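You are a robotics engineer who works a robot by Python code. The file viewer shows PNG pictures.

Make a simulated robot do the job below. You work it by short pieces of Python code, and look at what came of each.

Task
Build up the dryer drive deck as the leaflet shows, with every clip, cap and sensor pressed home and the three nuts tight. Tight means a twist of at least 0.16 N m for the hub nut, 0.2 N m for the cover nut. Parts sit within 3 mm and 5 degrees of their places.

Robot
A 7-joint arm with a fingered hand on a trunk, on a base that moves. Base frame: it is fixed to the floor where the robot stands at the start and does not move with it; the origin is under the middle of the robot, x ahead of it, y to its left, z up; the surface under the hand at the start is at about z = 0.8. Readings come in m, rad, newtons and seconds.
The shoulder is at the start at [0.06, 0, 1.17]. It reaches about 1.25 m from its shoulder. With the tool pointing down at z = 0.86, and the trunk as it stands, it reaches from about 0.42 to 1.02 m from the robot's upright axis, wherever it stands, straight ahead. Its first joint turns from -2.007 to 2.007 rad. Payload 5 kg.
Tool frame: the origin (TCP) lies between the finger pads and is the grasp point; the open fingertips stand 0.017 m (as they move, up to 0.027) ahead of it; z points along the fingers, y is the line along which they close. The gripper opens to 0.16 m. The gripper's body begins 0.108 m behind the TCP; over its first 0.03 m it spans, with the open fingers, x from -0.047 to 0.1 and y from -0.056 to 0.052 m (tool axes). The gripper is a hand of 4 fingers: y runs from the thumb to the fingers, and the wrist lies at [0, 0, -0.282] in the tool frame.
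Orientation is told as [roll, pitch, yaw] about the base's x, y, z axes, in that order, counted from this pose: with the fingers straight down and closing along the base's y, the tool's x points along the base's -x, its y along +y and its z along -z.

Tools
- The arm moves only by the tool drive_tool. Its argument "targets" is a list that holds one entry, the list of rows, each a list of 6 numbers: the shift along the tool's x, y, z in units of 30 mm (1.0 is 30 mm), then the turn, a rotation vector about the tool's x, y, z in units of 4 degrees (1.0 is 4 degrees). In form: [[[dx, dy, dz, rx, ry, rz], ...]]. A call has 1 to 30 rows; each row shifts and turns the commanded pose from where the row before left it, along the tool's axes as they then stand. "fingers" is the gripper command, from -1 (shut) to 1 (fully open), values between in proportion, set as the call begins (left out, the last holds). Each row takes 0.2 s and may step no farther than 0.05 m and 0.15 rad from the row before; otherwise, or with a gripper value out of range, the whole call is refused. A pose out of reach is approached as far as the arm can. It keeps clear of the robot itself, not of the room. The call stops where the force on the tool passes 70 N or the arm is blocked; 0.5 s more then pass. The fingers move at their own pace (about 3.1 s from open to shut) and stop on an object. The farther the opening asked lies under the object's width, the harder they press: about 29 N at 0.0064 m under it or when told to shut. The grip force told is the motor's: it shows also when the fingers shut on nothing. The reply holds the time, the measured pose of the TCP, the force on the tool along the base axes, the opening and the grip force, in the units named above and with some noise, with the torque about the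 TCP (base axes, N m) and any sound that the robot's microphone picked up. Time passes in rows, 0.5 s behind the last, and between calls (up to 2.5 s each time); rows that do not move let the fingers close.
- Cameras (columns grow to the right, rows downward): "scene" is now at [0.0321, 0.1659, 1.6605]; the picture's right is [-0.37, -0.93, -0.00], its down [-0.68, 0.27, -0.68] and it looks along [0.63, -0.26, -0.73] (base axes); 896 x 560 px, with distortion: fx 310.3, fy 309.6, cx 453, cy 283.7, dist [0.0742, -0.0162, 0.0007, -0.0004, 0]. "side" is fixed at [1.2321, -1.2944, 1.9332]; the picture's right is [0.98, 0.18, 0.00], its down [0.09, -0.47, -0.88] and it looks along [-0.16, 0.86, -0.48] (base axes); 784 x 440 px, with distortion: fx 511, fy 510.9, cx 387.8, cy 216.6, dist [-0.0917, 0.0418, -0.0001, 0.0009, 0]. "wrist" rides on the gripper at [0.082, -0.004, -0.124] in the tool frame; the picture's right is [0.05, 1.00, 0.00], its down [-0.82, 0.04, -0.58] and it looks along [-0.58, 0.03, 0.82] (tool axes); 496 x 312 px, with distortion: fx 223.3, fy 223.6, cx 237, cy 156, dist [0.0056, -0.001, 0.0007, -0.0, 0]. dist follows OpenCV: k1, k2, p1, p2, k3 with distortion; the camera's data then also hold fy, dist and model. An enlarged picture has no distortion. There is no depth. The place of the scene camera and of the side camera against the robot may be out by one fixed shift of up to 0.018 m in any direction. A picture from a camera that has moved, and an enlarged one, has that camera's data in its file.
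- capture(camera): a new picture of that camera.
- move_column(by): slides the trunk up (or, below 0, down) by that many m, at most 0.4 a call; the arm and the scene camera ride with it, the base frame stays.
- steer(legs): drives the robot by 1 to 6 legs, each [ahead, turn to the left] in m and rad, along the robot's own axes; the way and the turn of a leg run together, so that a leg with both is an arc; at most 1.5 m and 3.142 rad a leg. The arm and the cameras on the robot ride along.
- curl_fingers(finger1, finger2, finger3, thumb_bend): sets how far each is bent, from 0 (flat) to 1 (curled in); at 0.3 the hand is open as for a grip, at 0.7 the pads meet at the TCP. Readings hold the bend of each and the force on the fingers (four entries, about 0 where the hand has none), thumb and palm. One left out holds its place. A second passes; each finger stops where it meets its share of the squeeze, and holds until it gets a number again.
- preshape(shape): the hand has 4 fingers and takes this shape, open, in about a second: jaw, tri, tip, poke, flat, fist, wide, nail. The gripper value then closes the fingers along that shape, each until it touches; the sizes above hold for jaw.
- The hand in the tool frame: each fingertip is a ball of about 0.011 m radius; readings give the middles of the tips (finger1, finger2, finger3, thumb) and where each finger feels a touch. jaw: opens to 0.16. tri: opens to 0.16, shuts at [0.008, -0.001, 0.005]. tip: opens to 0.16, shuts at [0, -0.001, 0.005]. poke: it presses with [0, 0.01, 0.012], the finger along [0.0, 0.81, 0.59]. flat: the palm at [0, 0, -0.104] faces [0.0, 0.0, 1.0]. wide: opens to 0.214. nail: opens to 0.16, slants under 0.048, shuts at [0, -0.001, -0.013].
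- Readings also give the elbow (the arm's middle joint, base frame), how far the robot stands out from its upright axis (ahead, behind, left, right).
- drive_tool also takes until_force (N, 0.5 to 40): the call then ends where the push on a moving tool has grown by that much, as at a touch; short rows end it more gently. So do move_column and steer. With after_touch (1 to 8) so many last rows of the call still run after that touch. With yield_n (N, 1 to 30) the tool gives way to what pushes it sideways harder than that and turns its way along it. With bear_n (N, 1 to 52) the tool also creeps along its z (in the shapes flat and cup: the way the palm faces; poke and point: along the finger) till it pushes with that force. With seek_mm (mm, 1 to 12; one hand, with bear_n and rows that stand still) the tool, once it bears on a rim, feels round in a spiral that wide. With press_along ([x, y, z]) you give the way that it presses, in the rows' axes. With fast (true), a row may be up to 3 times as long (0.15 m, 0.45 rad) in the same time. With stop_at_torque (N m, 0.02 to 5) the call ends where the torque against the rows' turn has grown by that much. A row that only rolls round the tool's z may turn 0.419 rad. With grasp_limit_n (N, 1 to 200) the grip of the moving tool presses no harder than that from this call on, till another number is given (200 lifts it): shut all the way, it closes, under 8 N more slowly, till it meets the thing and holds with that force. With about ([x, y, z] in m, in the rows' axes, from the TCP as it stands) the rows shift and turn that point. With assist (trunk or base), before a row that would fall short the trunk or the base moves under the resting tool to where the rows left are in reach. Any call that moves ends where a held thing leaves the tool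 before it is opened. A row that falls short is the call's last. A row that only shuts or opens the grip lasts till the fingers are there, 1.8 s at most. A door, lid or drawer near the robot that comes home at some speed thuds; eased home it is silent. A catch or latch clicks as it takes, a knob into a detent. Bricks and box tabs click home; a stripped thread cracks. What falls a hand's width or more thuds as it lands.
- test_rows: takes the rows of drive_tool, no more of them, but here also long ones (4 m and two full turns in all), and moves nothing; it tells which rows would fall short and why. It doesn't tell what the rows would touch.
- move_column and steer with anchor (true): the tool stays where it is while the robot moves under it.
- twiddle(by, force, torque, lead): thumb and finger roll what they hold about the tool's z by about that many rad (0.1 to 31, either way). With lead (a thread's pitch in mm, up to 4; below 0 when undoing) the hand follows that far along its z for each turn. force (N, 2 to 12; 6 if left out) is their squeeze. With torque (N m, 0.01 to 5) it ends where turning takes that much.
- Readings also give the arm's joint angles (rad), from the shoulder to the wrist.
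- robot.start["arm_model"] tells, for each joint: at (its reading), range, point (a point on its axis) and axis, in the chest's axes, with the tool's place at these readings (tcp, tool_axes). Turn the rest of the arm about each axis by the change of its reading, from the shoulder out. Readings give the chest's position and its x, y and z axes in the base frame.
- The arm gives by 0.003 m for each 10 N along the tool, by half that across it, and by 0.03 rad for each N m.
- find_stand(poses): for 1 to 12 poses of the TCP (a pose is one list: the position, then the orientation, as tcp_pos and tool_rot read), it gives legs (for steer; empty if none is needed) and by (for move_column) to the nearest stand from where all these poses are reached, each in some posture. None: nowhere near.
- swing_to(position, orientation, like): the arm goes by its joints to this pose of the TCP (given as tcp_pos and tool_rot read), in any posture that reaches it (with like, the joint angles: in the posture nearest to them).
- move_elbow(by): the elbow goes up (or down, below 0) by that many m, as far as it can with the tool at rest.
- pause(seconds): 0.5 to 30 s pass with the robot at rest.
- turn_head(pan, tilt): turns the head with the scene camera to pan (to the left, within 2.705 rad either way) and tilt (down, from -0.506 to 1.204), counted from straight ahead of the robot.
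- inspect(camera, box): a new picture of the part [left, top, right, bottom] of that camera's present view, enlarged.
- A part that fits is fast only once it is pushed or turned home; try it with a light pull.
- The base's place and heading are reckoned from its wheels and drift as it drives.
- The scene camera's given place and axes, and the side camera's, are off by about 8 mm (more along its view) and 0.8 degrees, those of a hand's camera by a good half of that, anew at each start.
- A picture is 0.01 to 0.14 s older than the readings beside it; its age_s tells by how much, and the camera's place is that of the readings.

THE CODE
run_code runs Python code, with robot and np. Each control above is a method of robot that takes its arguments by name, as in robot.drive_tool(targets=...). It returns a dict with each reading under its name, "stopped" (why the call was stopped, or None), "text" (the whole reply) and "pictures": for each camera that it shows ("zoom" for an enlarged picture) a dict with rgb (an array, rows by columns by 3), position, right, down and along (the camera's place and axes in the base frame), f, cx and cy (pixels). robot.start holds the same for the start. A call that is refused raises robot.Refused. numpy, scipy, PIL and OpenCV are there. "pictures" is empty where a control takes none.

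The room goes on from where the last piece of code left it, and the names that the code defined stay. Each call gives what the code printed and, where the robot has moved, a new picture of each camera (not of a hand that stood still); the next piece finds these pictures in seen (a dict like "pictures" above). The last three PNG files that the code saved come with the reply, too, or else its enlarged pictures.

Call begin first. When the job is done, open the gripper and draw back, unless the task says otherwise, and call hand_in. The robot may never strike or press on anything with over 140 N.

Request:
begin()

```text
The code runs in /workdir/runs/start0.
time_s: 0.0
tcp_pos: [0.4503, -0.4525, 1.107]
tool_rot: [-0.001, -0.001, 0.0]
ft_force: [-0.1, 0.6, 0.5]
ft_torque: [0.01, 0.0, -0.01]
width: 0.1598
grasp_force: 0.1
shape: jaw
bend: [0.3, 0.3, 0.3, 0.3]
finger forces: [0.0, 0.0, 0.0, 0.0, 0.0, 0.1]
fingertips: [[0.0303, 0.0897, 0.0069], [-0.0001, 0.0901, 0.0062], [-0.03, 0.0905, 0.0071], [0.0003, -0.0914, 0.0049]]
joint angles: [1.302, 0.372, 0.545, 1.881, -0.236, 0.949, -2.22]
elbow: [0.138, -0.2027, 1.6228]
trunk travel left (down, up): [-0.525, 0.465]
robot x, y, heading: [0.0046, 0.0012, 0.002]
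stands out: [0.519, 0.31, 0.35, 0.561]
chest position: [0.0008, -0.0006, 1.1692]
chest axes: [[1.0, 0.0, 0.0], [0.0, 1.0, 0.0001], [0.0, -0.0001, 1.0]]
head pan, tilt: [-0.382, 0.819]
at 0 s; pictures: scene, wrist, side
```

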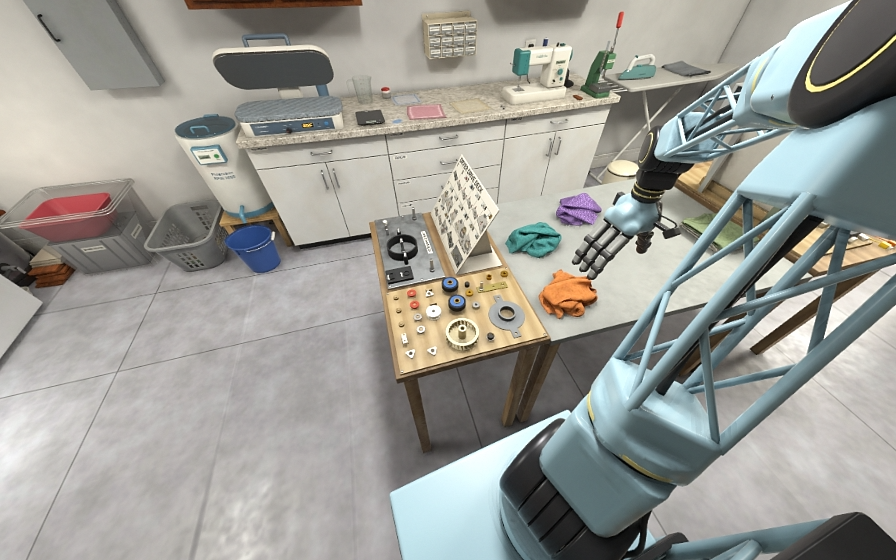

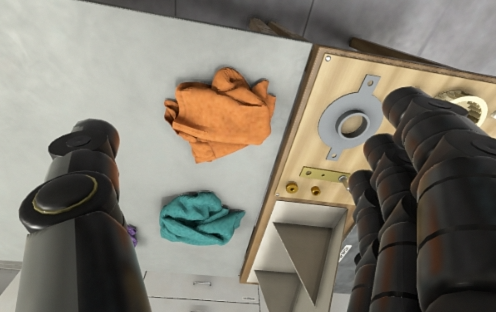

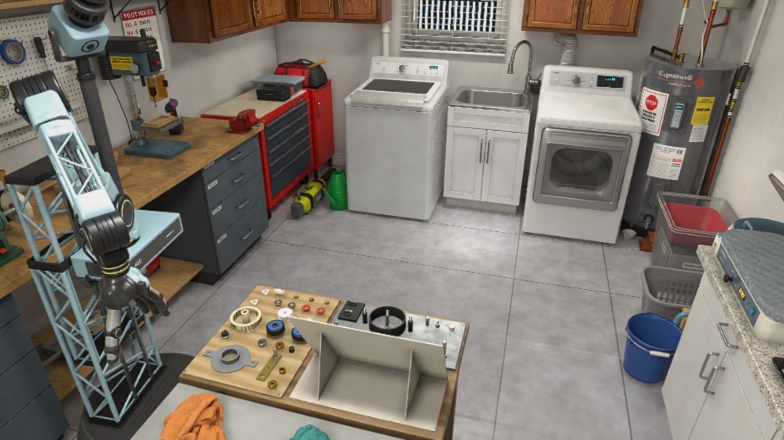

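```python
print(robot.start.keys())
print(robot.start['arm_model'])
from PIL import Image
def save(r,name):
    p=r['pictures']; k=list(p.keys())[0]
    Image.fromarray(p[k]['rgb']).save(name); return p[k]
a=robot.inspect(camera='scene',box=[420,145,520,285]); p=save(a,'leaf.png'); print({k:v for k,v in p.items() if k!='rgb'}, p['rgb'].shape)
a=robot.inspect(camera='scene',box=[380,260,550,380]); p=save(a,'parts.png')
a=robot.inspect(camera='scene',box=[360,200,470,300]); p=save(a,'deck.png')
```

```text
dict_keys(['stopped', 'text', 'time_s', 'tcp_pos', 'tool_rot', 'ft_force', 'ft_torque', 'width', 'grasp_force', 'shape', 'bend', 'finger forces', 'fingertips', 'joint angles', 'elbow', 'trunk travel left (down, up)', 'robot x, y, heading', 'stands out', 'chest position', 'chest axes', 'head pan, tilt', 'pictures', 'arm_model'])
{'at': [1.30184, 0.37245, 0.54489, 1.88164, -0.2351, 0.95016, -2.22023], 'range': [[-1.95477, 1.95477], [-0.31416, 2.70526], [-2.56563, 2.56563], [0.03491, 2.56563], [-2.86234, 2.86234], [-2.00713, 2.00713], [-3.00197, 3.00197]], 'point': [[0.06, 0.0001, -0.0999], [0.06, 0.0001, 0.0001], [0.0744, -0.0524, 0.1396], [0.1389, -0.2021, 0.4516], [0.2478, -0.2975, 0.4002], [0.4508, -0.4519, 0.2181], [0.4508, -0.452, 0.1481]], 'axis': [[0.0, -0.0001, -1.0], [0.964, 0.2658, 0.0], [0.0967, -0.3507, 0.9315], [0.6961, 0.6928, 0.1886], [0.6478, -0.4927, -0.581], [0.6048, 0.7964, -0.0011], [-0.0001, -0.0013, -1.0]], 'slides': [False, False, False, False, False, False, False], 'tcp': [0.4508, -0.4523, -0.0636], 'tool_axes': [[-1.0, 0.0001, 0.0001], [0.0001, 1.0, -0.0013], [-0.0001, -0.0013, -1.0]]}
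{'position': array([0.0321, 0.1659, 1.6605]), 'right': array([-3.737e-01, -9.276e-01, -1.000e-04]), 'down': array([-0.6777,  0.2731, -0.6828]), 'along': array([ 0.6333, -0.2551, -0.7306]), 'f': 1261.8, 'cx': 379.1, 'cy': 557.7, 'age_s': 0.035} (563, 896, 3)
at 0 s; pictures: leaf.png, parts.png, deck.png
```

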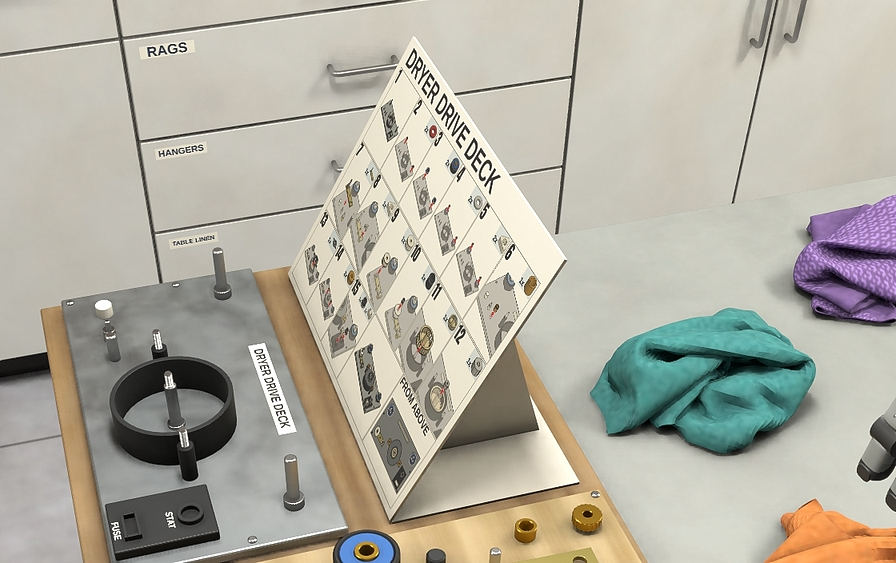

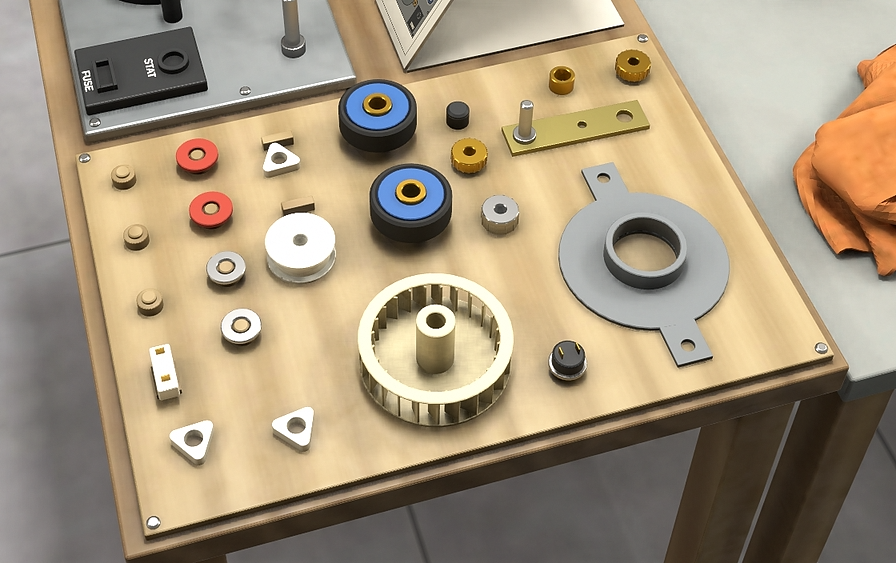

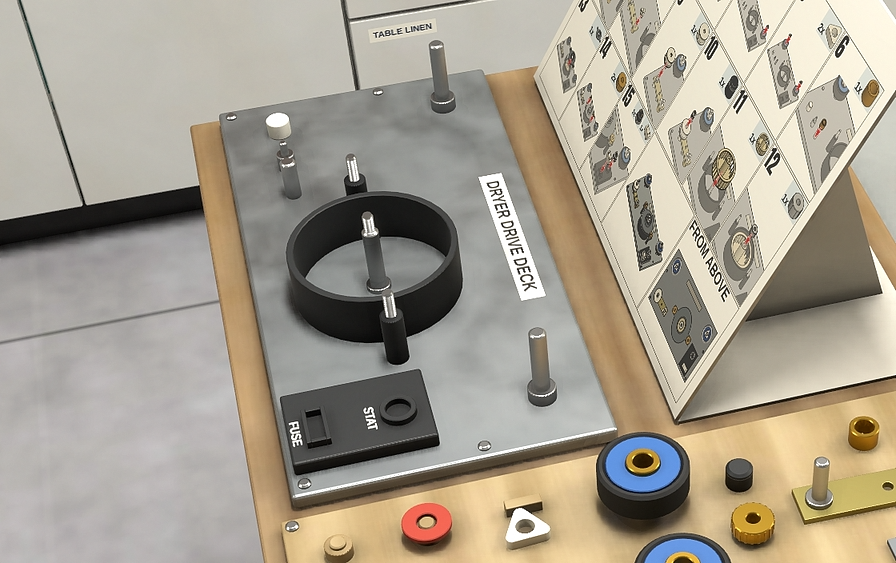

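```python
import cv2, json, pickle
from scipy.spatial.transform import Rotation as Rot
np.set_printoptions(precision=4,suppress=True,linewidth=160)
R0=np.diag([-1.,1,-1])
def rpy2R(rpy): return Rot.from_euler('xyz',rpy).as_matrix()@R0
def R2rpy(R): return Rot.from_matrix(R@R0.T).as_euler('xyz')
def camR(p):
    M=np.array([p['right'],p['down'],p['along']],float).T
    u,s,v=np.linalg.svd(M); return u@v
def ray(p,u,v):
    fy=p.get('fy',p['f'])
    if p.get('dist') is not None:
        K=np.array([[p['f'],0,p['cx']],[0,fy,p['cy']],[0,0,1]])
        x,y=cv2.undistortPoints(np.array([[[u,v]]],float),K,np.array(p['dist'],float))[0,0]
    else: x,y=(u-p['cx'])/p['f'],(v-p['cy'])/fy
    d=camR(p)@np.array([x,y,1]); return np.array(p['position'],float),d/np.linalg.norm(d)
def onz(p,u,v,z):
    o,d=ray(p,u,v); return o+d*(z-o[2])/d[2]
def proj(p,X):
    X=np.atleast_2d(X).astype(float); c=(X-np.array(p['position']))@camR(p)
    fy=p.get('fy',p['f'])
    K=np.array([[p['f'],0,p['cx']],[0,fy,p['cy']],[0,0,1]])
    d=np.array(p['dist'],float) if p.get('dist') is not None else np.zeros(5)
    return cv2.projectPoints(c,np.zeros(3),np.zeros(3),K,d)[0][:,0]
def tri(obs):
    A=np.zeros((3,3));b=np.zeros(3)
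    for p,u,v in obs:
        o,d=ray(p,u,v); M=np.eye(3)-np.outer(d,d); A+=M;b+=M@o
    X=np.linalg.solve(A,b); return X
S=robot.start['pictures']
print({k:v for k,v in S['scene'].items() if k!='rgb'})
print({k:v for k,v in S['wrist'].items() if k!='rgb'})
for n,uv in dict(tabNL=(397,377),tabNR=(550,338),tabFL=(370,222),deckNL=(389,290),deckNR=(446,277),deckFR=(429,213),leafN=(456,277),leafF=(431,213)).items():
    print(n,onz(S['scene'],*uv,0.8))
for n,uv in dict(bucket=(262,272),cabL=(297,247),cabR=(590,188),basket=(200,270),legNL=(425,452)).items():
    print(n,onz(S['scene'],*uv,0.0))
print(robot.start['text'])
```

```text
{'position': array([0.0321, 0.1659, 1.6605]), 'right': array([-0.3737, -0.9276, -0.0001]), 'down': array([-0.6777,  0.2731, -0.6828]), 'along': array([ 0.6333, -0.2551, -0.7306]), 'f': 310.3, 'cx': 453.0, 'cy': 283.7, 'fy': 309.6, 'dist': array([ 0.0742, -0.0162,  0.0007, -0.0004,  0.    ]), 'model': 'radial', 'age_s': 0.035}
{'position': array([ 0.3686, -0.4564,  1.2295]), 'right': array([-0.0507,  0.9987, -0.    ]), 'down': array([0.8153, 0.0413, 0.5776]), 'along': array([ 0.5769,  0.0292, -0.8163]), 'f': 223.3, 'cx': 237.0, 'cy': 156.0, 'fy': 223.6, 'dist': array([ 0.0056, -0.001 ,  0.0007, -0.    ,  0.    ]), 'model': 'radial', 'age_s': 0.053}
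tabNL [0.4906 0.1587 0.8   ]
tabNR [ 0.4372 -0.3357  0.8   ]
tabFL [1.2842 0.0749 0.8   ]
deckNL [0.8371 0.0978 0.8   ]
deckNR [ 0.8212 -0.1227  0.8   ]
deckFR [ 1.2531 -0.2017  0.8   ]
leafN [ 0.8067 -0.1586  0.8   ]
leafF [ 1.2495 -0.2106  0.8   ]
bucket [2.1107 0.8524 0.    ]
cabL [2.3197 0.6019 0.    ]
cabR [ 2.1803 -2.1822  0.    ]
basket [2.2942 1.2553 0.    ]
legNL [0.496  0.1236 0.    ]
time_s: 0.0
tcp_pos: [0.4503, -0.4525, 1.107]
tool_rot: [-0.001, -0.001, 0.0]
ft_force: [-0.1, 0.6, 0.5]
ft_torque: [0.01, 0.0, -0.01]
width: 0.1598
grasp_force: 0.1
shape: jaw
bend: [0.3, 0.3, 0.3, 0.3]
finger forces: [0.0, 0.0, 0.0, 0.0, 0.0, 0.1]
fingertips: [[0.0303, 0.0897, 0.0069], [-0.0001, 0.0901, 0.0062], [-0.03, 0.0905, 0.0071], [0.0003, -0.0914, 0.0049]]
joint angles: [1.302, 0.372, 0.545, 1.881, -0.236, 0.949, -2.22]
elbow: [0.138, -0.2027, 1.6228]
trunk travel left (down, up): [-0.525, 0.465]
robot x, y, heading: [0.0046, 0.0012, 0.002]
stands out: [0.519, 0.31, 0.35, 0.561]
chest position: [0.0008, -0.0006, 1.1692]
chest axes: [[1.0, 0.0, 0.0], [0.0, 1.0, 0.0001], [0.0, -0.0001, 1.0]]
head pan, tilt: [-0.382, 0.819]
at 0 s; pictures: none, as the robot has not moved
```

```python
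r=robot.turn_head(pan=0.9,tilt=0.8)
print(r['text'])
```

```text
time_s: 1.9
tcp_pos: [0.4503, -0.4525, 1.107]
tool_rot: [-0.001, -0.001, 0.0]
ft_force: [0.3, 0.2, 0.2]
ft_torque: [-0.02, -0.02, 0.0]
width: 0.1598
grasp_force: 0.1
shape: jaw
bend: [0.3, 0.3, 0.3, 0.3]
finger forces: [0.1, 0.1, 0.0, 0.0, 0.0, 0.0]
fingertips: [[0.0303, 0.0897, 0.0069], [-0.0001, 0.0901, 0.0062], [-0.03, 0.0905, 0.0071], [0.0003, -0.0914, 0.0049]]
joint angles: [1.302, 0.372, 0.545, 1.881, -0.236, 0.949, -2.22]
elbow: [0.138, -0.2027, 1.6228]
trunk travel left (down, up): [-0.525, 0.465]
robot x, y, heading: [0.0046, 0.0012, 0.002]
stands out: [0.519, 0.31, 0.448, 0.561]
chest position: [0.0009, -0.0005, 1.1692]
chest axes: [[1.0, 0.0, 0.0], [0.0, 1.0, 0.0001], [0.0, -0.0001, 1.0]]
head pan, tilt: [0.901, 0.801]
at 2 s; pictures: scene, wrist, side
```

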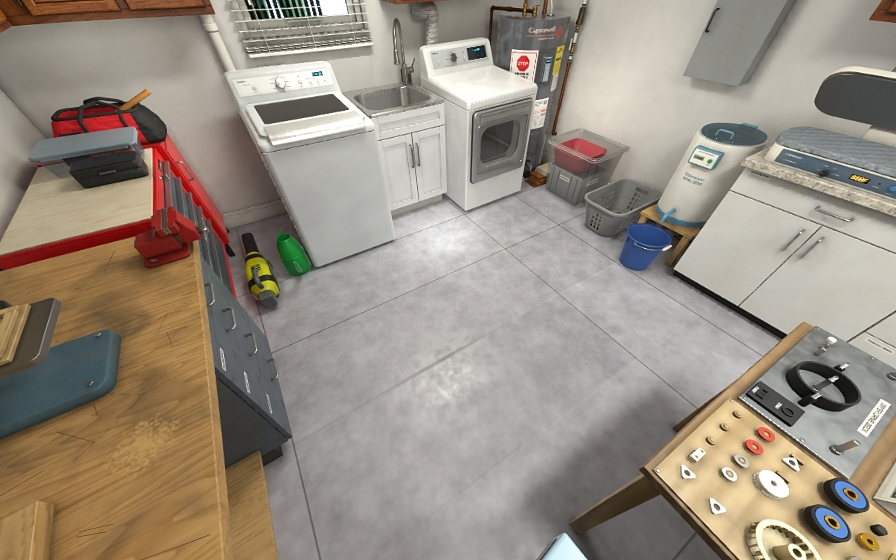

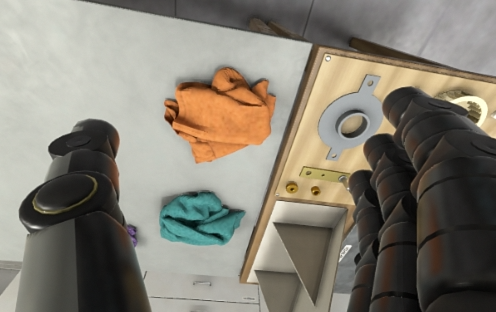

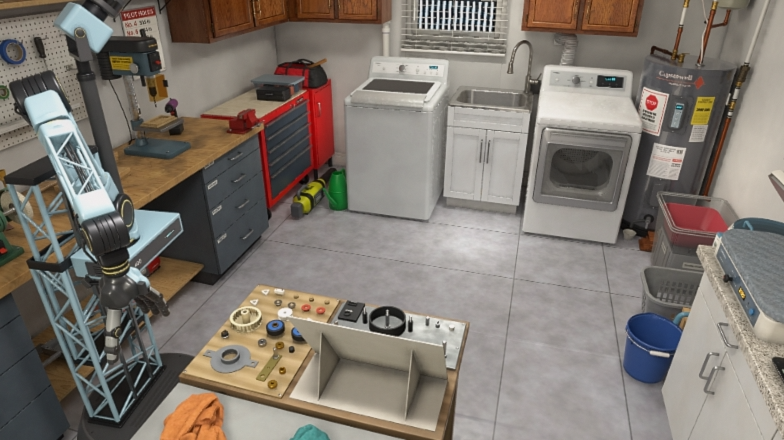

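```python
p=seen['scene']
print('bench foot',onz(p,290,436,0), 'bench top',onz(p,225,468,0.9),onz(p,200,255,0.9))
print('table',onz(p,643,470,0.8),onz(p,805,322,0.8))
r=robot.move_column(by=0.15)
r=robot.turn_head(pan=0.0,tilt=1.2)
print(r['text'])
```

```text
bench foot [-0.2797  1.2233  0.    ] bench top [-0.2497  0.7356  0.9   ] [-0.1629  1.5421  0.9   ]
table [0.4926 0.172  0.8   ] [1.3182 0.0859 0.8   ]
time_s: 5.9
tcp_pos: [0.4511, -0.453, 1.2565]
tool_rot: [-0.001, -0.001, 0.0]
ft_force: [-0.3, -0.4, 1.1]
ft_torque: [-0.04, 0.02, 0.01]
width: 0.1598
grasp_force: 0.1
shape: jaw
bend: [0.3, 0.3, 0.3, 0.3]
finger forces: [0.0, 0.1, 0.0, 0.0, 0.1, 0.0]
fingertips: [[0.0299, 0.09, 0.0061], [0.0001, 0.0896, 0.0058], [-0.0302, 0.0895, 0.0057], [0.0003, -0.0914, 0.0049]]
joint angles: [1.3, 0.372, 0.543, 1.881, -0.234, 0.951, -2.222]
elbow: [0.1395, -0.2046, 1.7706]
trunk travel left (down, up): [-0.675, 0.315]
robot x, y, heading: [0.0046, 0.0012, 0.002]
stands out: [0.519, 0.31, 0.35, 0.56]
chest position: [0.0004, 0.0002, 1.3179]
chest axes: [[1.0, 0.0, 0.0], [0.0, 1.0, 0.0001], [0.0, -0.0001, 1.0]]
head pan, tilt: [0.002, 1.201]
at 6 s; pictures: scene, wrist, side
```

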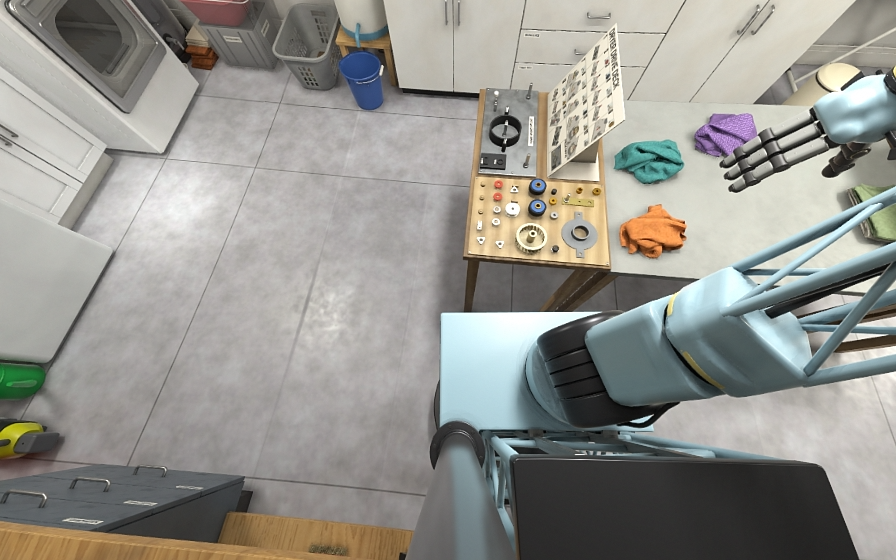

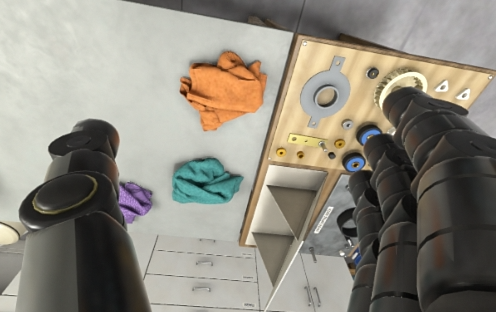

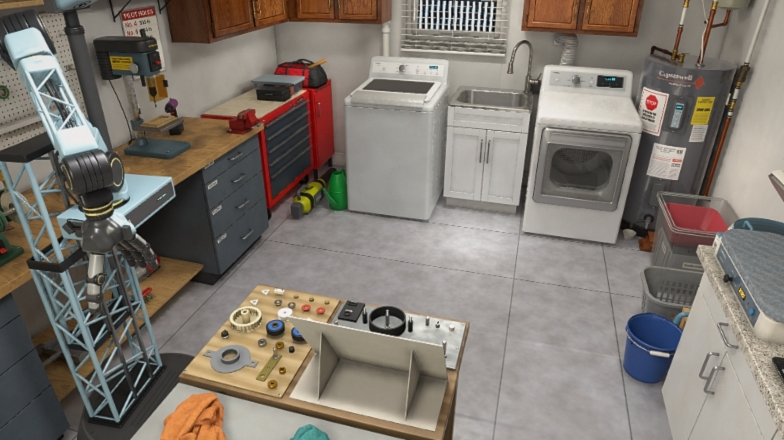

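```python
p=seen['scene']
print(p['position'])
for z in (0.85,0.9,0.95): print('bench',onz(p,410,560,z),onz(p,200,543,z),onz(p,0,524,z))
print('shelf',onz(p,412,532,0.2),onz(p,225,513,0.2))
print('drawer foot',onz(p,245,477,0.08))
print('base',onz(p,434,405,0.15))
print('chest',onz(p,441,313,1.2),onz(p,441,430,1.2))
print('legs',onz(p,468,311,0),onz(p,548,310,0))
a=robot.inspect(camera='side',box=[0,200,260,440])
```

```text
[0.0063 0.203  1.7777]
bench [-0.3167  0.3015  0.85  ] [-0.2756  0.7853  0.85  ] [-0.2304  1.2492  0.85  ]
bench [-0.2993  0.2962  0.9   ] [-0.2605  0.754   0.9   ] [-0.2176  1.1928  0.9   ]
bench [-0.2819  0.2909  0.95  ] [-0.2453  0.7226  0.95  ] [-0.2049  1.1365  0.95  ]
shelf [-0.4579  0.3679  0.2   ] [-0.3804  1.1265  0.2   ]
drawer foot [-0.2796  1.1484  0.08  ]
base [0.0078 0.295  0.15  ]
chest [0.17   0.2263 1.2   ] [-0.0312  0.223   1.2   ]
legs [0.5225 0.1147 0.    ] [ 0.5302 -0.3577  0.    ]
at 6 s; pictures: 010_zoom.png
```

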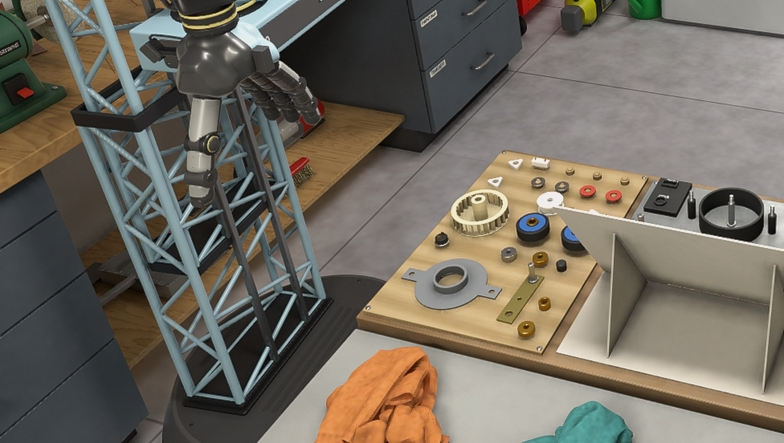

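```python
r=robot.steer(legs=[[0.10,0],[0,1.40],[0.69,0]])
print(r['text'])
```

```text
time_s: 14.3
tcp_pos: [0.7436, 1.0514, 1.2572]
tool_rot: [-0.002, 0.0, 1.404]
ft_force: [0.5, 0.5, -0.5]
ft_torque: [-0.04, 0.01, 0.0]
width: 0.1598
grasp_force: 0.1
shape: jaw
bend: [0.3, 0.3, 0.3, 0.3]
finger forces: [0.0, 0.1, 0.0, 0.0, 0.0, 0.0]
fingertips: [[0.0299, 0.09, 0.0061], [0.0001, 0.0896, 0.0058], [-0.0302, 0.0895, 0.0057], [0.0003, -0.0914, 0.0049]]
joint angles: [1.3, 0.372, 0.543, 1.881, -0.234, 0.951, -2.222]
elbow: [0.4465, 0.7867, 1.7711]
trunk travel left (down, up): [-0.674, 0.316]
robot x, y, heading: [0.2217, 0.6797, 1.399]
stands out: [0.519, 0.31, 0.35, 0.561]
chest position: [0.224, 0.6819, 1.3198]
chest axes: [[0.167, 0.986, -0.0004], [-0.986, 0.167, 0.0001], [0.0002, 0.0004, 1.0]]
head pan, tilt: [0.002, 1.201]
at 14 s; pictures: scene, wrist, side
```

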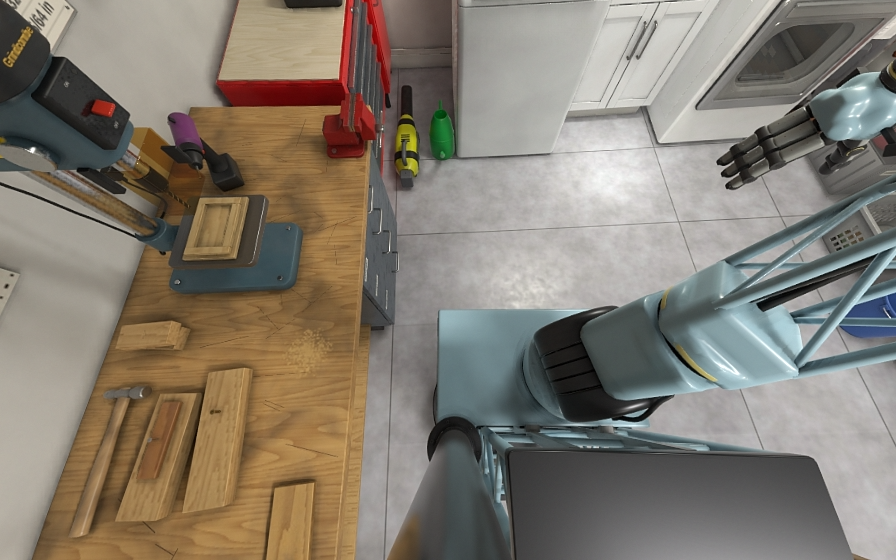

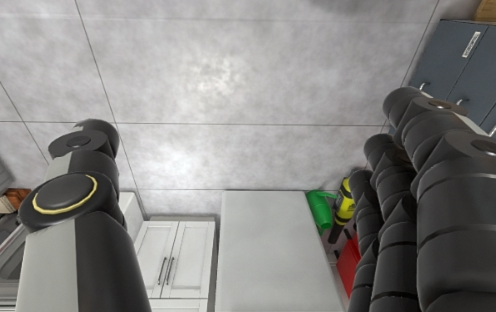

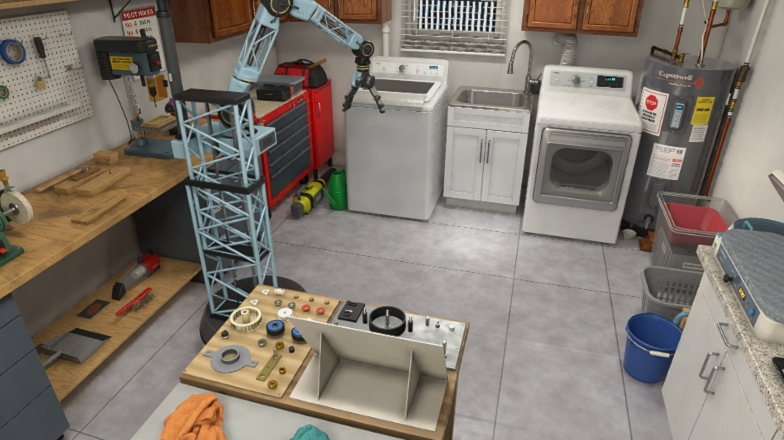

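```python
r=robot.steer(legs=[[0,-1.505],[0.72,0],[0,-1.571]])
r=robot.turn_head(pan=-0.2,tilt=0.95)
print(r['text'])
```

```text
time_s: 27.2
tcp_pos: [0.5123, 0.1937, 1.2562]
tool_rot: [-0.002, 0.001, -1.535]
ft_force: [0.9, 0.0, -0.1]
ft_torque: [0.01, 0.02, 0.01]
width: 0.1598
grasp_force: 0.1
shape: jaw
bend: [0.3, 0.3, 0.3, 0.3]
finger forces: [0.1, 0.0, 0.0, 0.0, 0.0, 0.0]
fingertips: [[0.0299, 0.09, 0.0061], [0.0001, 0.0896, 0.0058], [-0.0302, 0.0895, 0.0057], [0.0003, -0.0914, 0.0049]]
joint angles: [1.299, 0.372, 0.541, 1.88, -0.232, 0.953, -2.222]
elbow: [0.7527, 0.5156, 1.7693]
trunk travel left (down, up): [-0.674, 0.316]
robot x, y, heading: [0.9463, 0.6621, -1.532]
stands out: [0.519, 0.31, 0.35, 0.561]
chest position: [0.9485, 0.6619, 1.319]
chest axes: [[0.0359, -0.9994, 0.0], [0.9994, 0.0359, 0.0001], [-0.0001, 0.0, 1.0]]
head pan, tilt: [-0.199, 0.949]
at 27 s; pictures: scene, wrist, side
```

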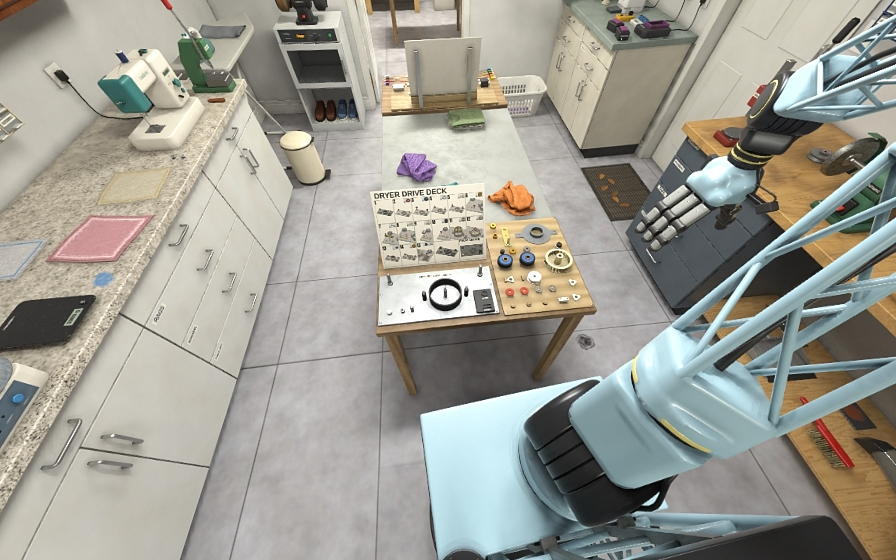

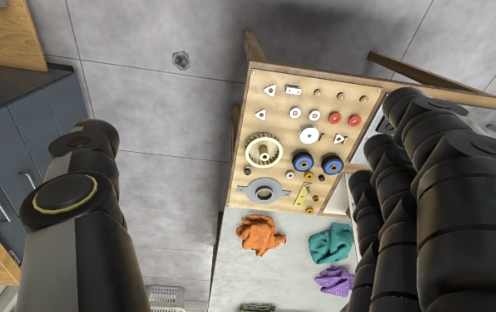

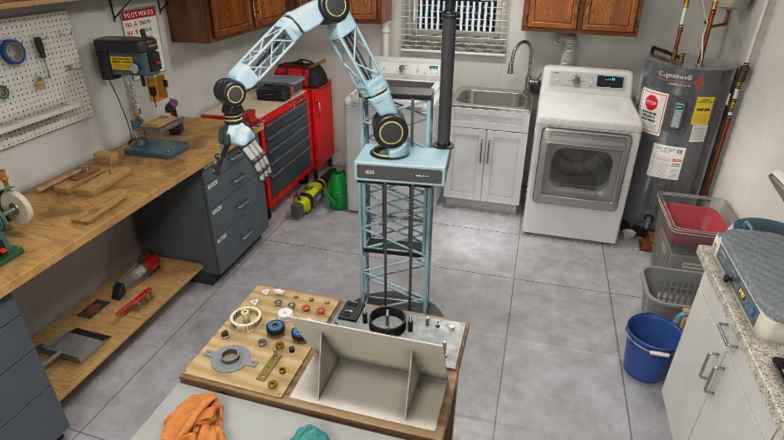

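```python
p=seen['scene']
print(onz(p,377,333,.8),onz(p,596,311,.8),onz(p,555,218,.8))
r=robot.steer(legs=[[0,-0.13],[0.07,0]])
r=robot.move_column(by=-0.17)
r=robot.turn_head(pan=-0.15,tilt=0.85)
print(r['text'])
```

```text
[1.3183 0.1053 0.8   ] [0.5218 0.1447 0.8   ] [ 0.4949 -0.3535  0.8   ]
time_s: 32.8
tcp_pos: [0.4506, 0.1807, 1.0864]
tool_rot: [-0.002, -0.001, -1.66]
ft_force: [0.2, -0.7, -0.4]
ft_torque: [-0.02, -0.03, 0.02]
width: 0.1598
grasp_force: 0.0
shape: jaw
bend: [0.3, 0.3, 0.3, 0.3]
finger forces: [0.0, 0.0, 0.0, 0.0, 0.0, 0.1]
fingertips: [[0.0299, 0.09, 0.0061], [0.0001, 0.0896, 0.0058], [-0.0302, 0.0895, 0.0057], [0.0003, -0.0914, 0.0049]]
joint angles: [1.295, 0.372, 0.538, 1.88, -0.232, 0.951, -2.224]
elbow: [0.7282, 0.4708, 1.6036]
trunk travel left (down, up): [-0.504, 0.486]
robot x, y, heading: [0.9405, 0.5923, -1.661]
stands out: [0.519, 0.31, 0.35, 0.561]
chest position: [0.9417, 0.5917, 1.1488]
chest axes: [[-0.0888, -0.9961, 0.0], [0.9961, -0.0888, 0.0001], [-0.0001, 0.0, 1.0]]
head pan, tilt: [-0.15, 0.848]
at 33 s; pictures: scene, wrist, side
```

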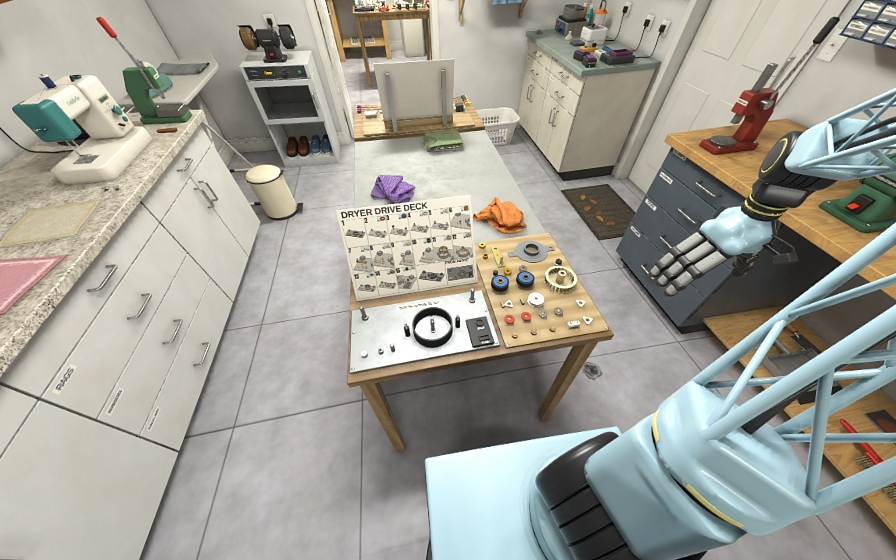

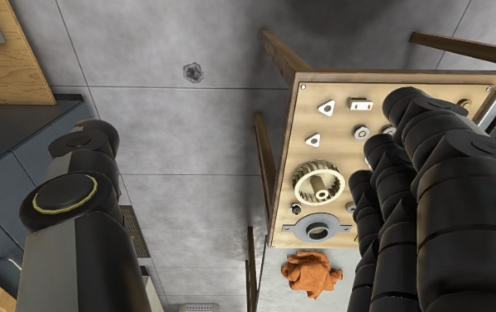

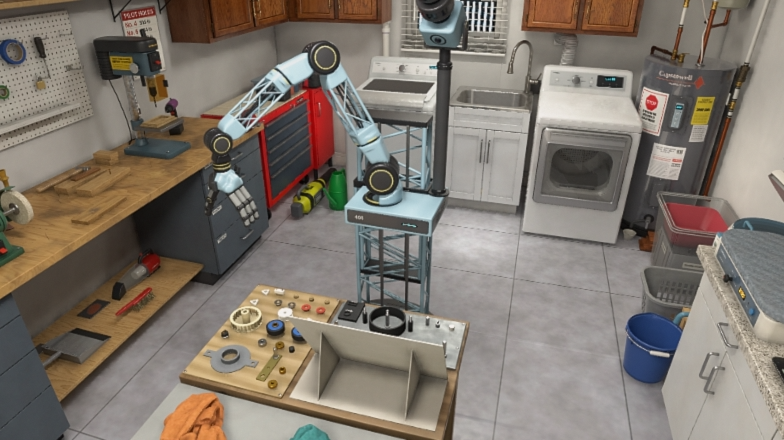

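```python
def zoom(cam,box,name=None):
    a=robot.inspect(camera=cam,box=[int(round(b)) for b in box]); p=a['pictures']['zoom']
    if name: Image.fromarray(p['rgb']).save(name)
    return p
z1=zoom('scene',[330,195,490,302],'leaf.png')
z2=zoom('scene',[345,280,505,380],'deck.png')
z3=zoom('scene',[465,230,625,350],'parts.png')
```

```text
at 33 s; pictures: leaf.png, deck.png, parts.png
```

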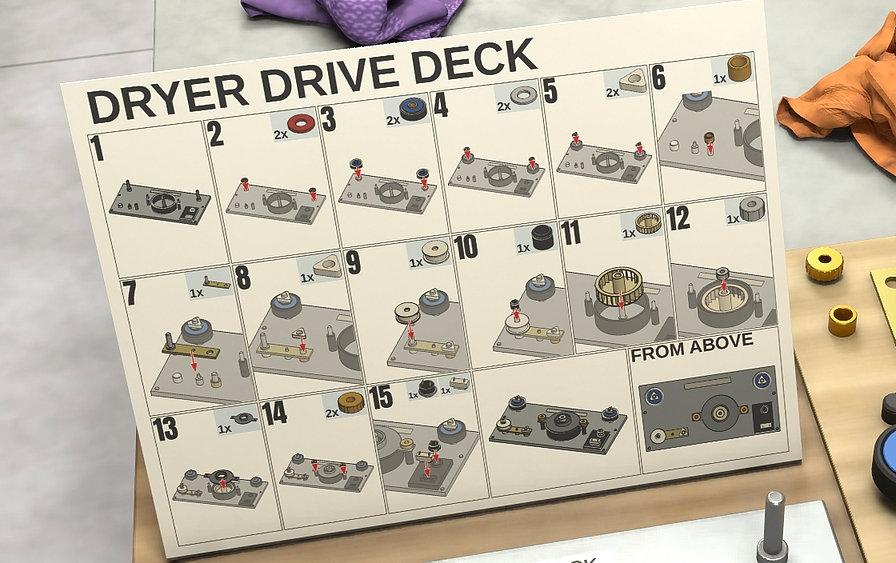

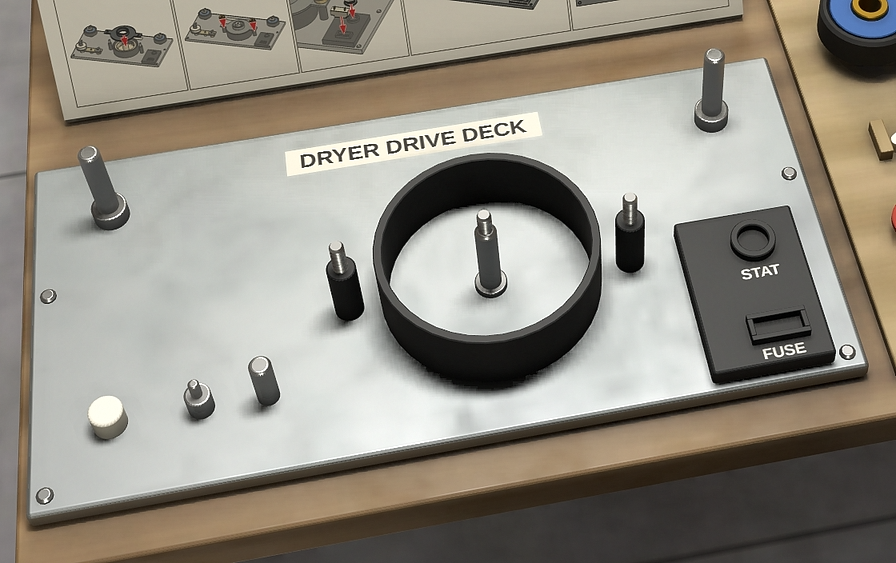

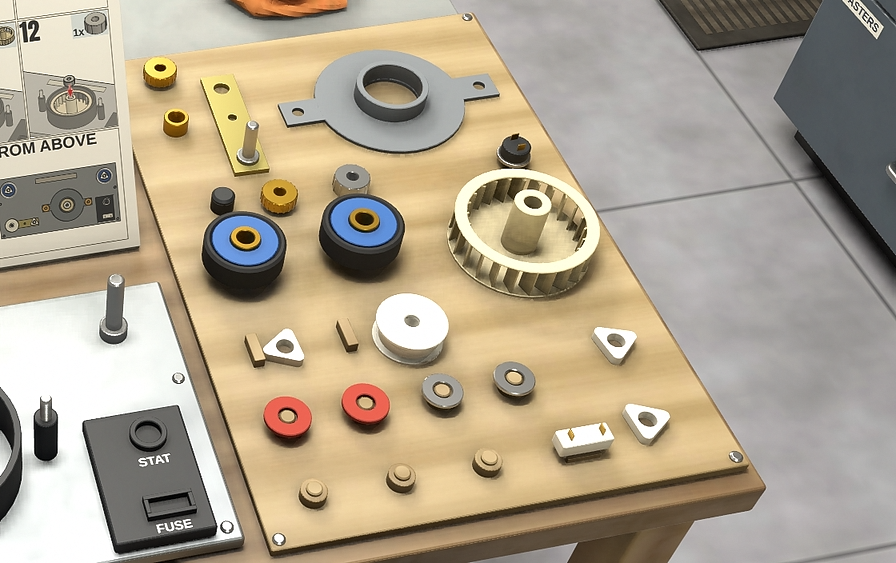

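```python
ST={}
def upd(r):
    ST['r']=r; ST['p']=np.array(r['tcp_pos'],float); ST['R']=rpy2R(r['tool_rot']); return r
def brief(r=None):
    r=r or ST['r']
    print('t',r['time_s'],'p',np.array(r['tcp_pos']),'rot',np.array(r['tool_rot']),'F',np.array(r['ft_force']),'T',np.array(r['ft_torque']),'w',r['width'],'g',r['grasp_force'],'stop',r['stopped'])
def extra(r=None):
    r=r or ST['r']
    known=('time_s','tcp_pos','tool_rot','ft_force','ft_torque','width','grasp_force','shape','bend','fingertips','joint angles','elbow','trunk travel','robot x','stands out','chest ','head pan','at ','finger forces')
    L=[l for l in r['text'].split('\n') if not l.startswith(known)]
    if L: print('   >>',' | '.join(L))
def mkrows(p0,Ra,p1,Rb,step=0.04,ang=0.12,n=None):
    rv=Rot.from_matrix(Ra.T@Rb).as_rotvec()
    n=n or int(max(1,np.ceil(np.linalg.norm(p1-p0)/step),np.ceil(np.linalg.norm(rv)/ang)))
    rows=[]
    for i in range(n):
        Ri=Ra@Rot.from_rotvec(rv*i/n).as_matrix()
        rows.append([float(x) for x in list(Ri.T@(p1-p0)/n/0.03)+list(rv/n/np.radians(4))])
    return rows
Z6=[0.]*6
def drive(rows,**k):
    return upd(robot.drive_tool(targets=[rows],**k))
def goto(p,R=None,step=0.04,ang=0.12,settle=1,**k):
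    p=np.array(p,float); R=ST['R'] if R is None else R
    rows=mkrows(ST['p'],ST['R'],p,R,step,ang)+[Z6]*settle
    while rows:
        r=drive(rows[:30],**k); rows=rows[30:]
        if r['stopped']: print('STOPPED',r['stopped']); break
    return r
def Rdown(yaw,tilt=0,side=0):
    # tilt>0: fingers point away from the camera side
    return rpy2R([0,0,yaw])@Rot.from_euler('y',-tilt).as_matrix()@Rot.from_euler('x',side).as_matrix()
CAM0=np.array([0.082,-0.004,-0.124])
upd(r)
print({k:r[k] for k in r if k not in('text','pictures')})
Rt=Rdown(-1.62,0.35); print(Rt)
pt=np.array([1.17,0.05,1.13])-Rt@CAM0; print(pt)
print(robot.test_rows(targets=[mkrows(ST['p'],ST['R'],pt,Rt)])['text'])
```

```text
{'stopped': None, 'time_s': 32.8, 'tcp_pos': [0.4506, 0.1807, 1.0864], 'tool_rot': [-0.002, -0.001, -1.66], 'ft_force': [0.2, -0.7, -0.4], 'ft_torque': [-0.02, -0.03, 0.02], 'width': 0.1598, 'grasp_force': 0.0, 'shape': 'jaw', 'bend': [0.3, 0.3, 0.3, 0.3], 'finger forces': [0.0, 0.0, 0.0, 0.0, 0.0, 0.1], 'fingertips': [[0.0299, 0.09, 0.0061], [0.0001, 0.0896, 0.0058], [-0.0302, 0.0895, 0.0057], [0.0003, -0.0914, 0.0049]], 'joint angles': [1.295, 0.372, 0.538, 1.88, -0.232, 0.951, -2.224], 'elbow': [0.7282, 0.4708, 1.6036], 'trunk travel left (down, up)': [-0.504, 0.486], 'robot x, y, heading': [0.9405, 0.5923, -1.661], 'stands out': [0.519, 0.31, 0.35, 0.561], 'chest position': [0.9417, 0.5917, 1.1488], 'chest axes': [[-0.0888, -0.9961, 0.0], [0.9961, -0.0888, 0.0001], [-0.0001, 0.0, 1.0]], 'head pan, tilt': [-0.15, 0.848]}
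[[ 0.0462  0.9988 -0.0169]
 [ 0.9382 -0.0492 -0.3425]
 [-0.3429  0.     -0.9394]]
[ 1.1681 -0.0696  1.0416]
every row is in reach
fingertips at the last pose, as now bent (base frame): [[1.261, -0.047, 1.027], [1.259, -0.075, 1.037], [1.258, -0.104, 1.048], [1.077, -0.066, 1.039]]
at 33 s; pictures: scene, wrist, side
```

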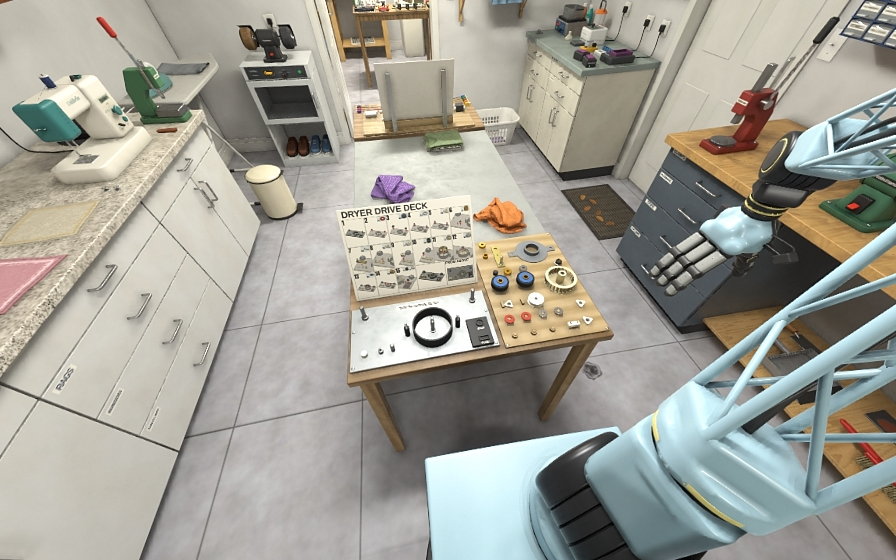

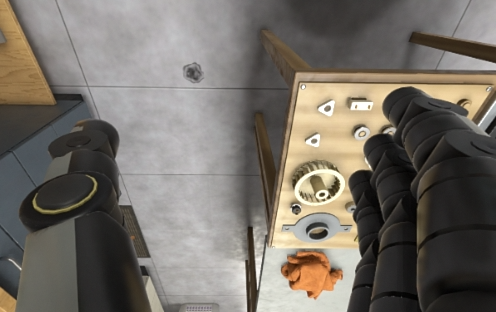

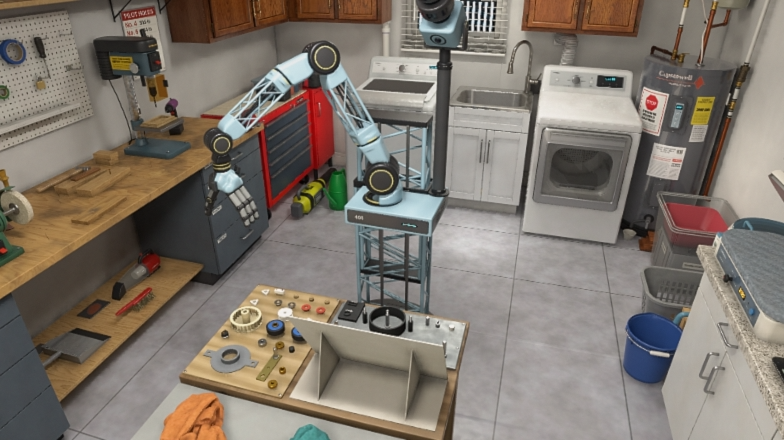

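```python
r=goto(pt,Rt); brief(); print(r['joint angles'], r['elbow'], r['chest position'])
```

```text
t 37.5 p [ 1.1708 -0.0684  1.0404] rot [ 0.004 -0.348 -1.623] F [-0.2  0.1 -0.2] T [ 0.   -0.03  0.03] w 0.1598 g 0.1 stop None
[-0.024, 0.391, 0.602, 2.039, -0.744, 0.586, -0.461] [0.9501, 0.3079, 1.5992] [0.9435, 0.591, 1.149]
at 38 s; pictures: scene, wrist, side
```

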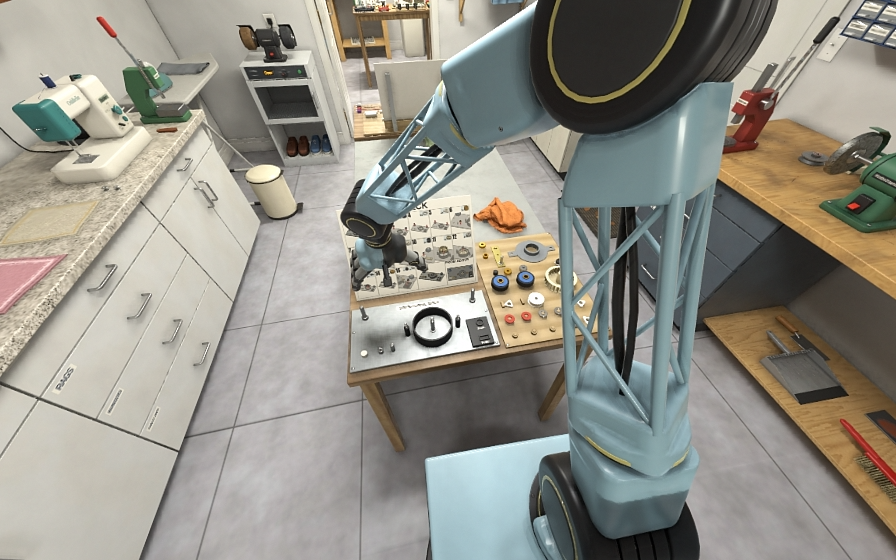

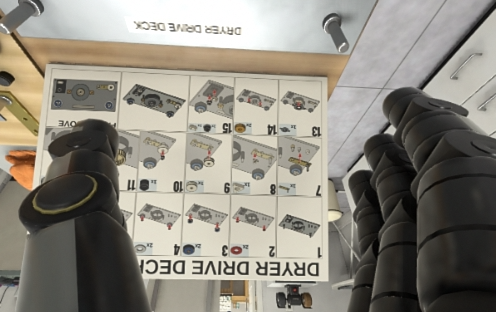

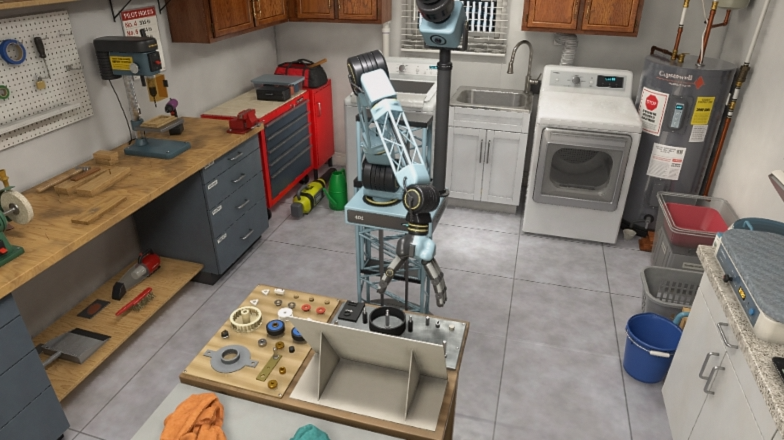

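```python
def mosaic(x0,y0,nx,ny,name,w=82,h=52,flip=True):
    rowsI=[]
    for j in range(ny):
        rowsI.append(np.hstack([zoom('wrist',[x0+i*w,y0+j*h,x0+(i+1)*w,y0+(j+1)*h])['rgb'] for i in range(nx)]))
    im=np.vstack(rowsI)
    if flip: im=im[::-1,::-1]
    Image.fromarray(np.ascontiguousarray(im)).save(name); return im
im=mosaic(120,68,3,4,'l1.png',w=76,h=48); print(im.shape)
r=goto(pt+np.array([-0.19,0.01,0]),Rt); brief()
im=mosaic(135,68,3,4,'l2.png',w=76,h=48)
```

```text
(1248, 1488, 3)
t 39.1 p [ 0.9757 -0.0621  1.0459] rot [ 0.002 -0.348 -1.618] F [ 0.4 -0.2 -0.4] T [0.02 0.03 0.01] w 0.1598 g 0.0 stop None
at 39 s; pictures: scene, wrist, side, l1.png, l2.png
```

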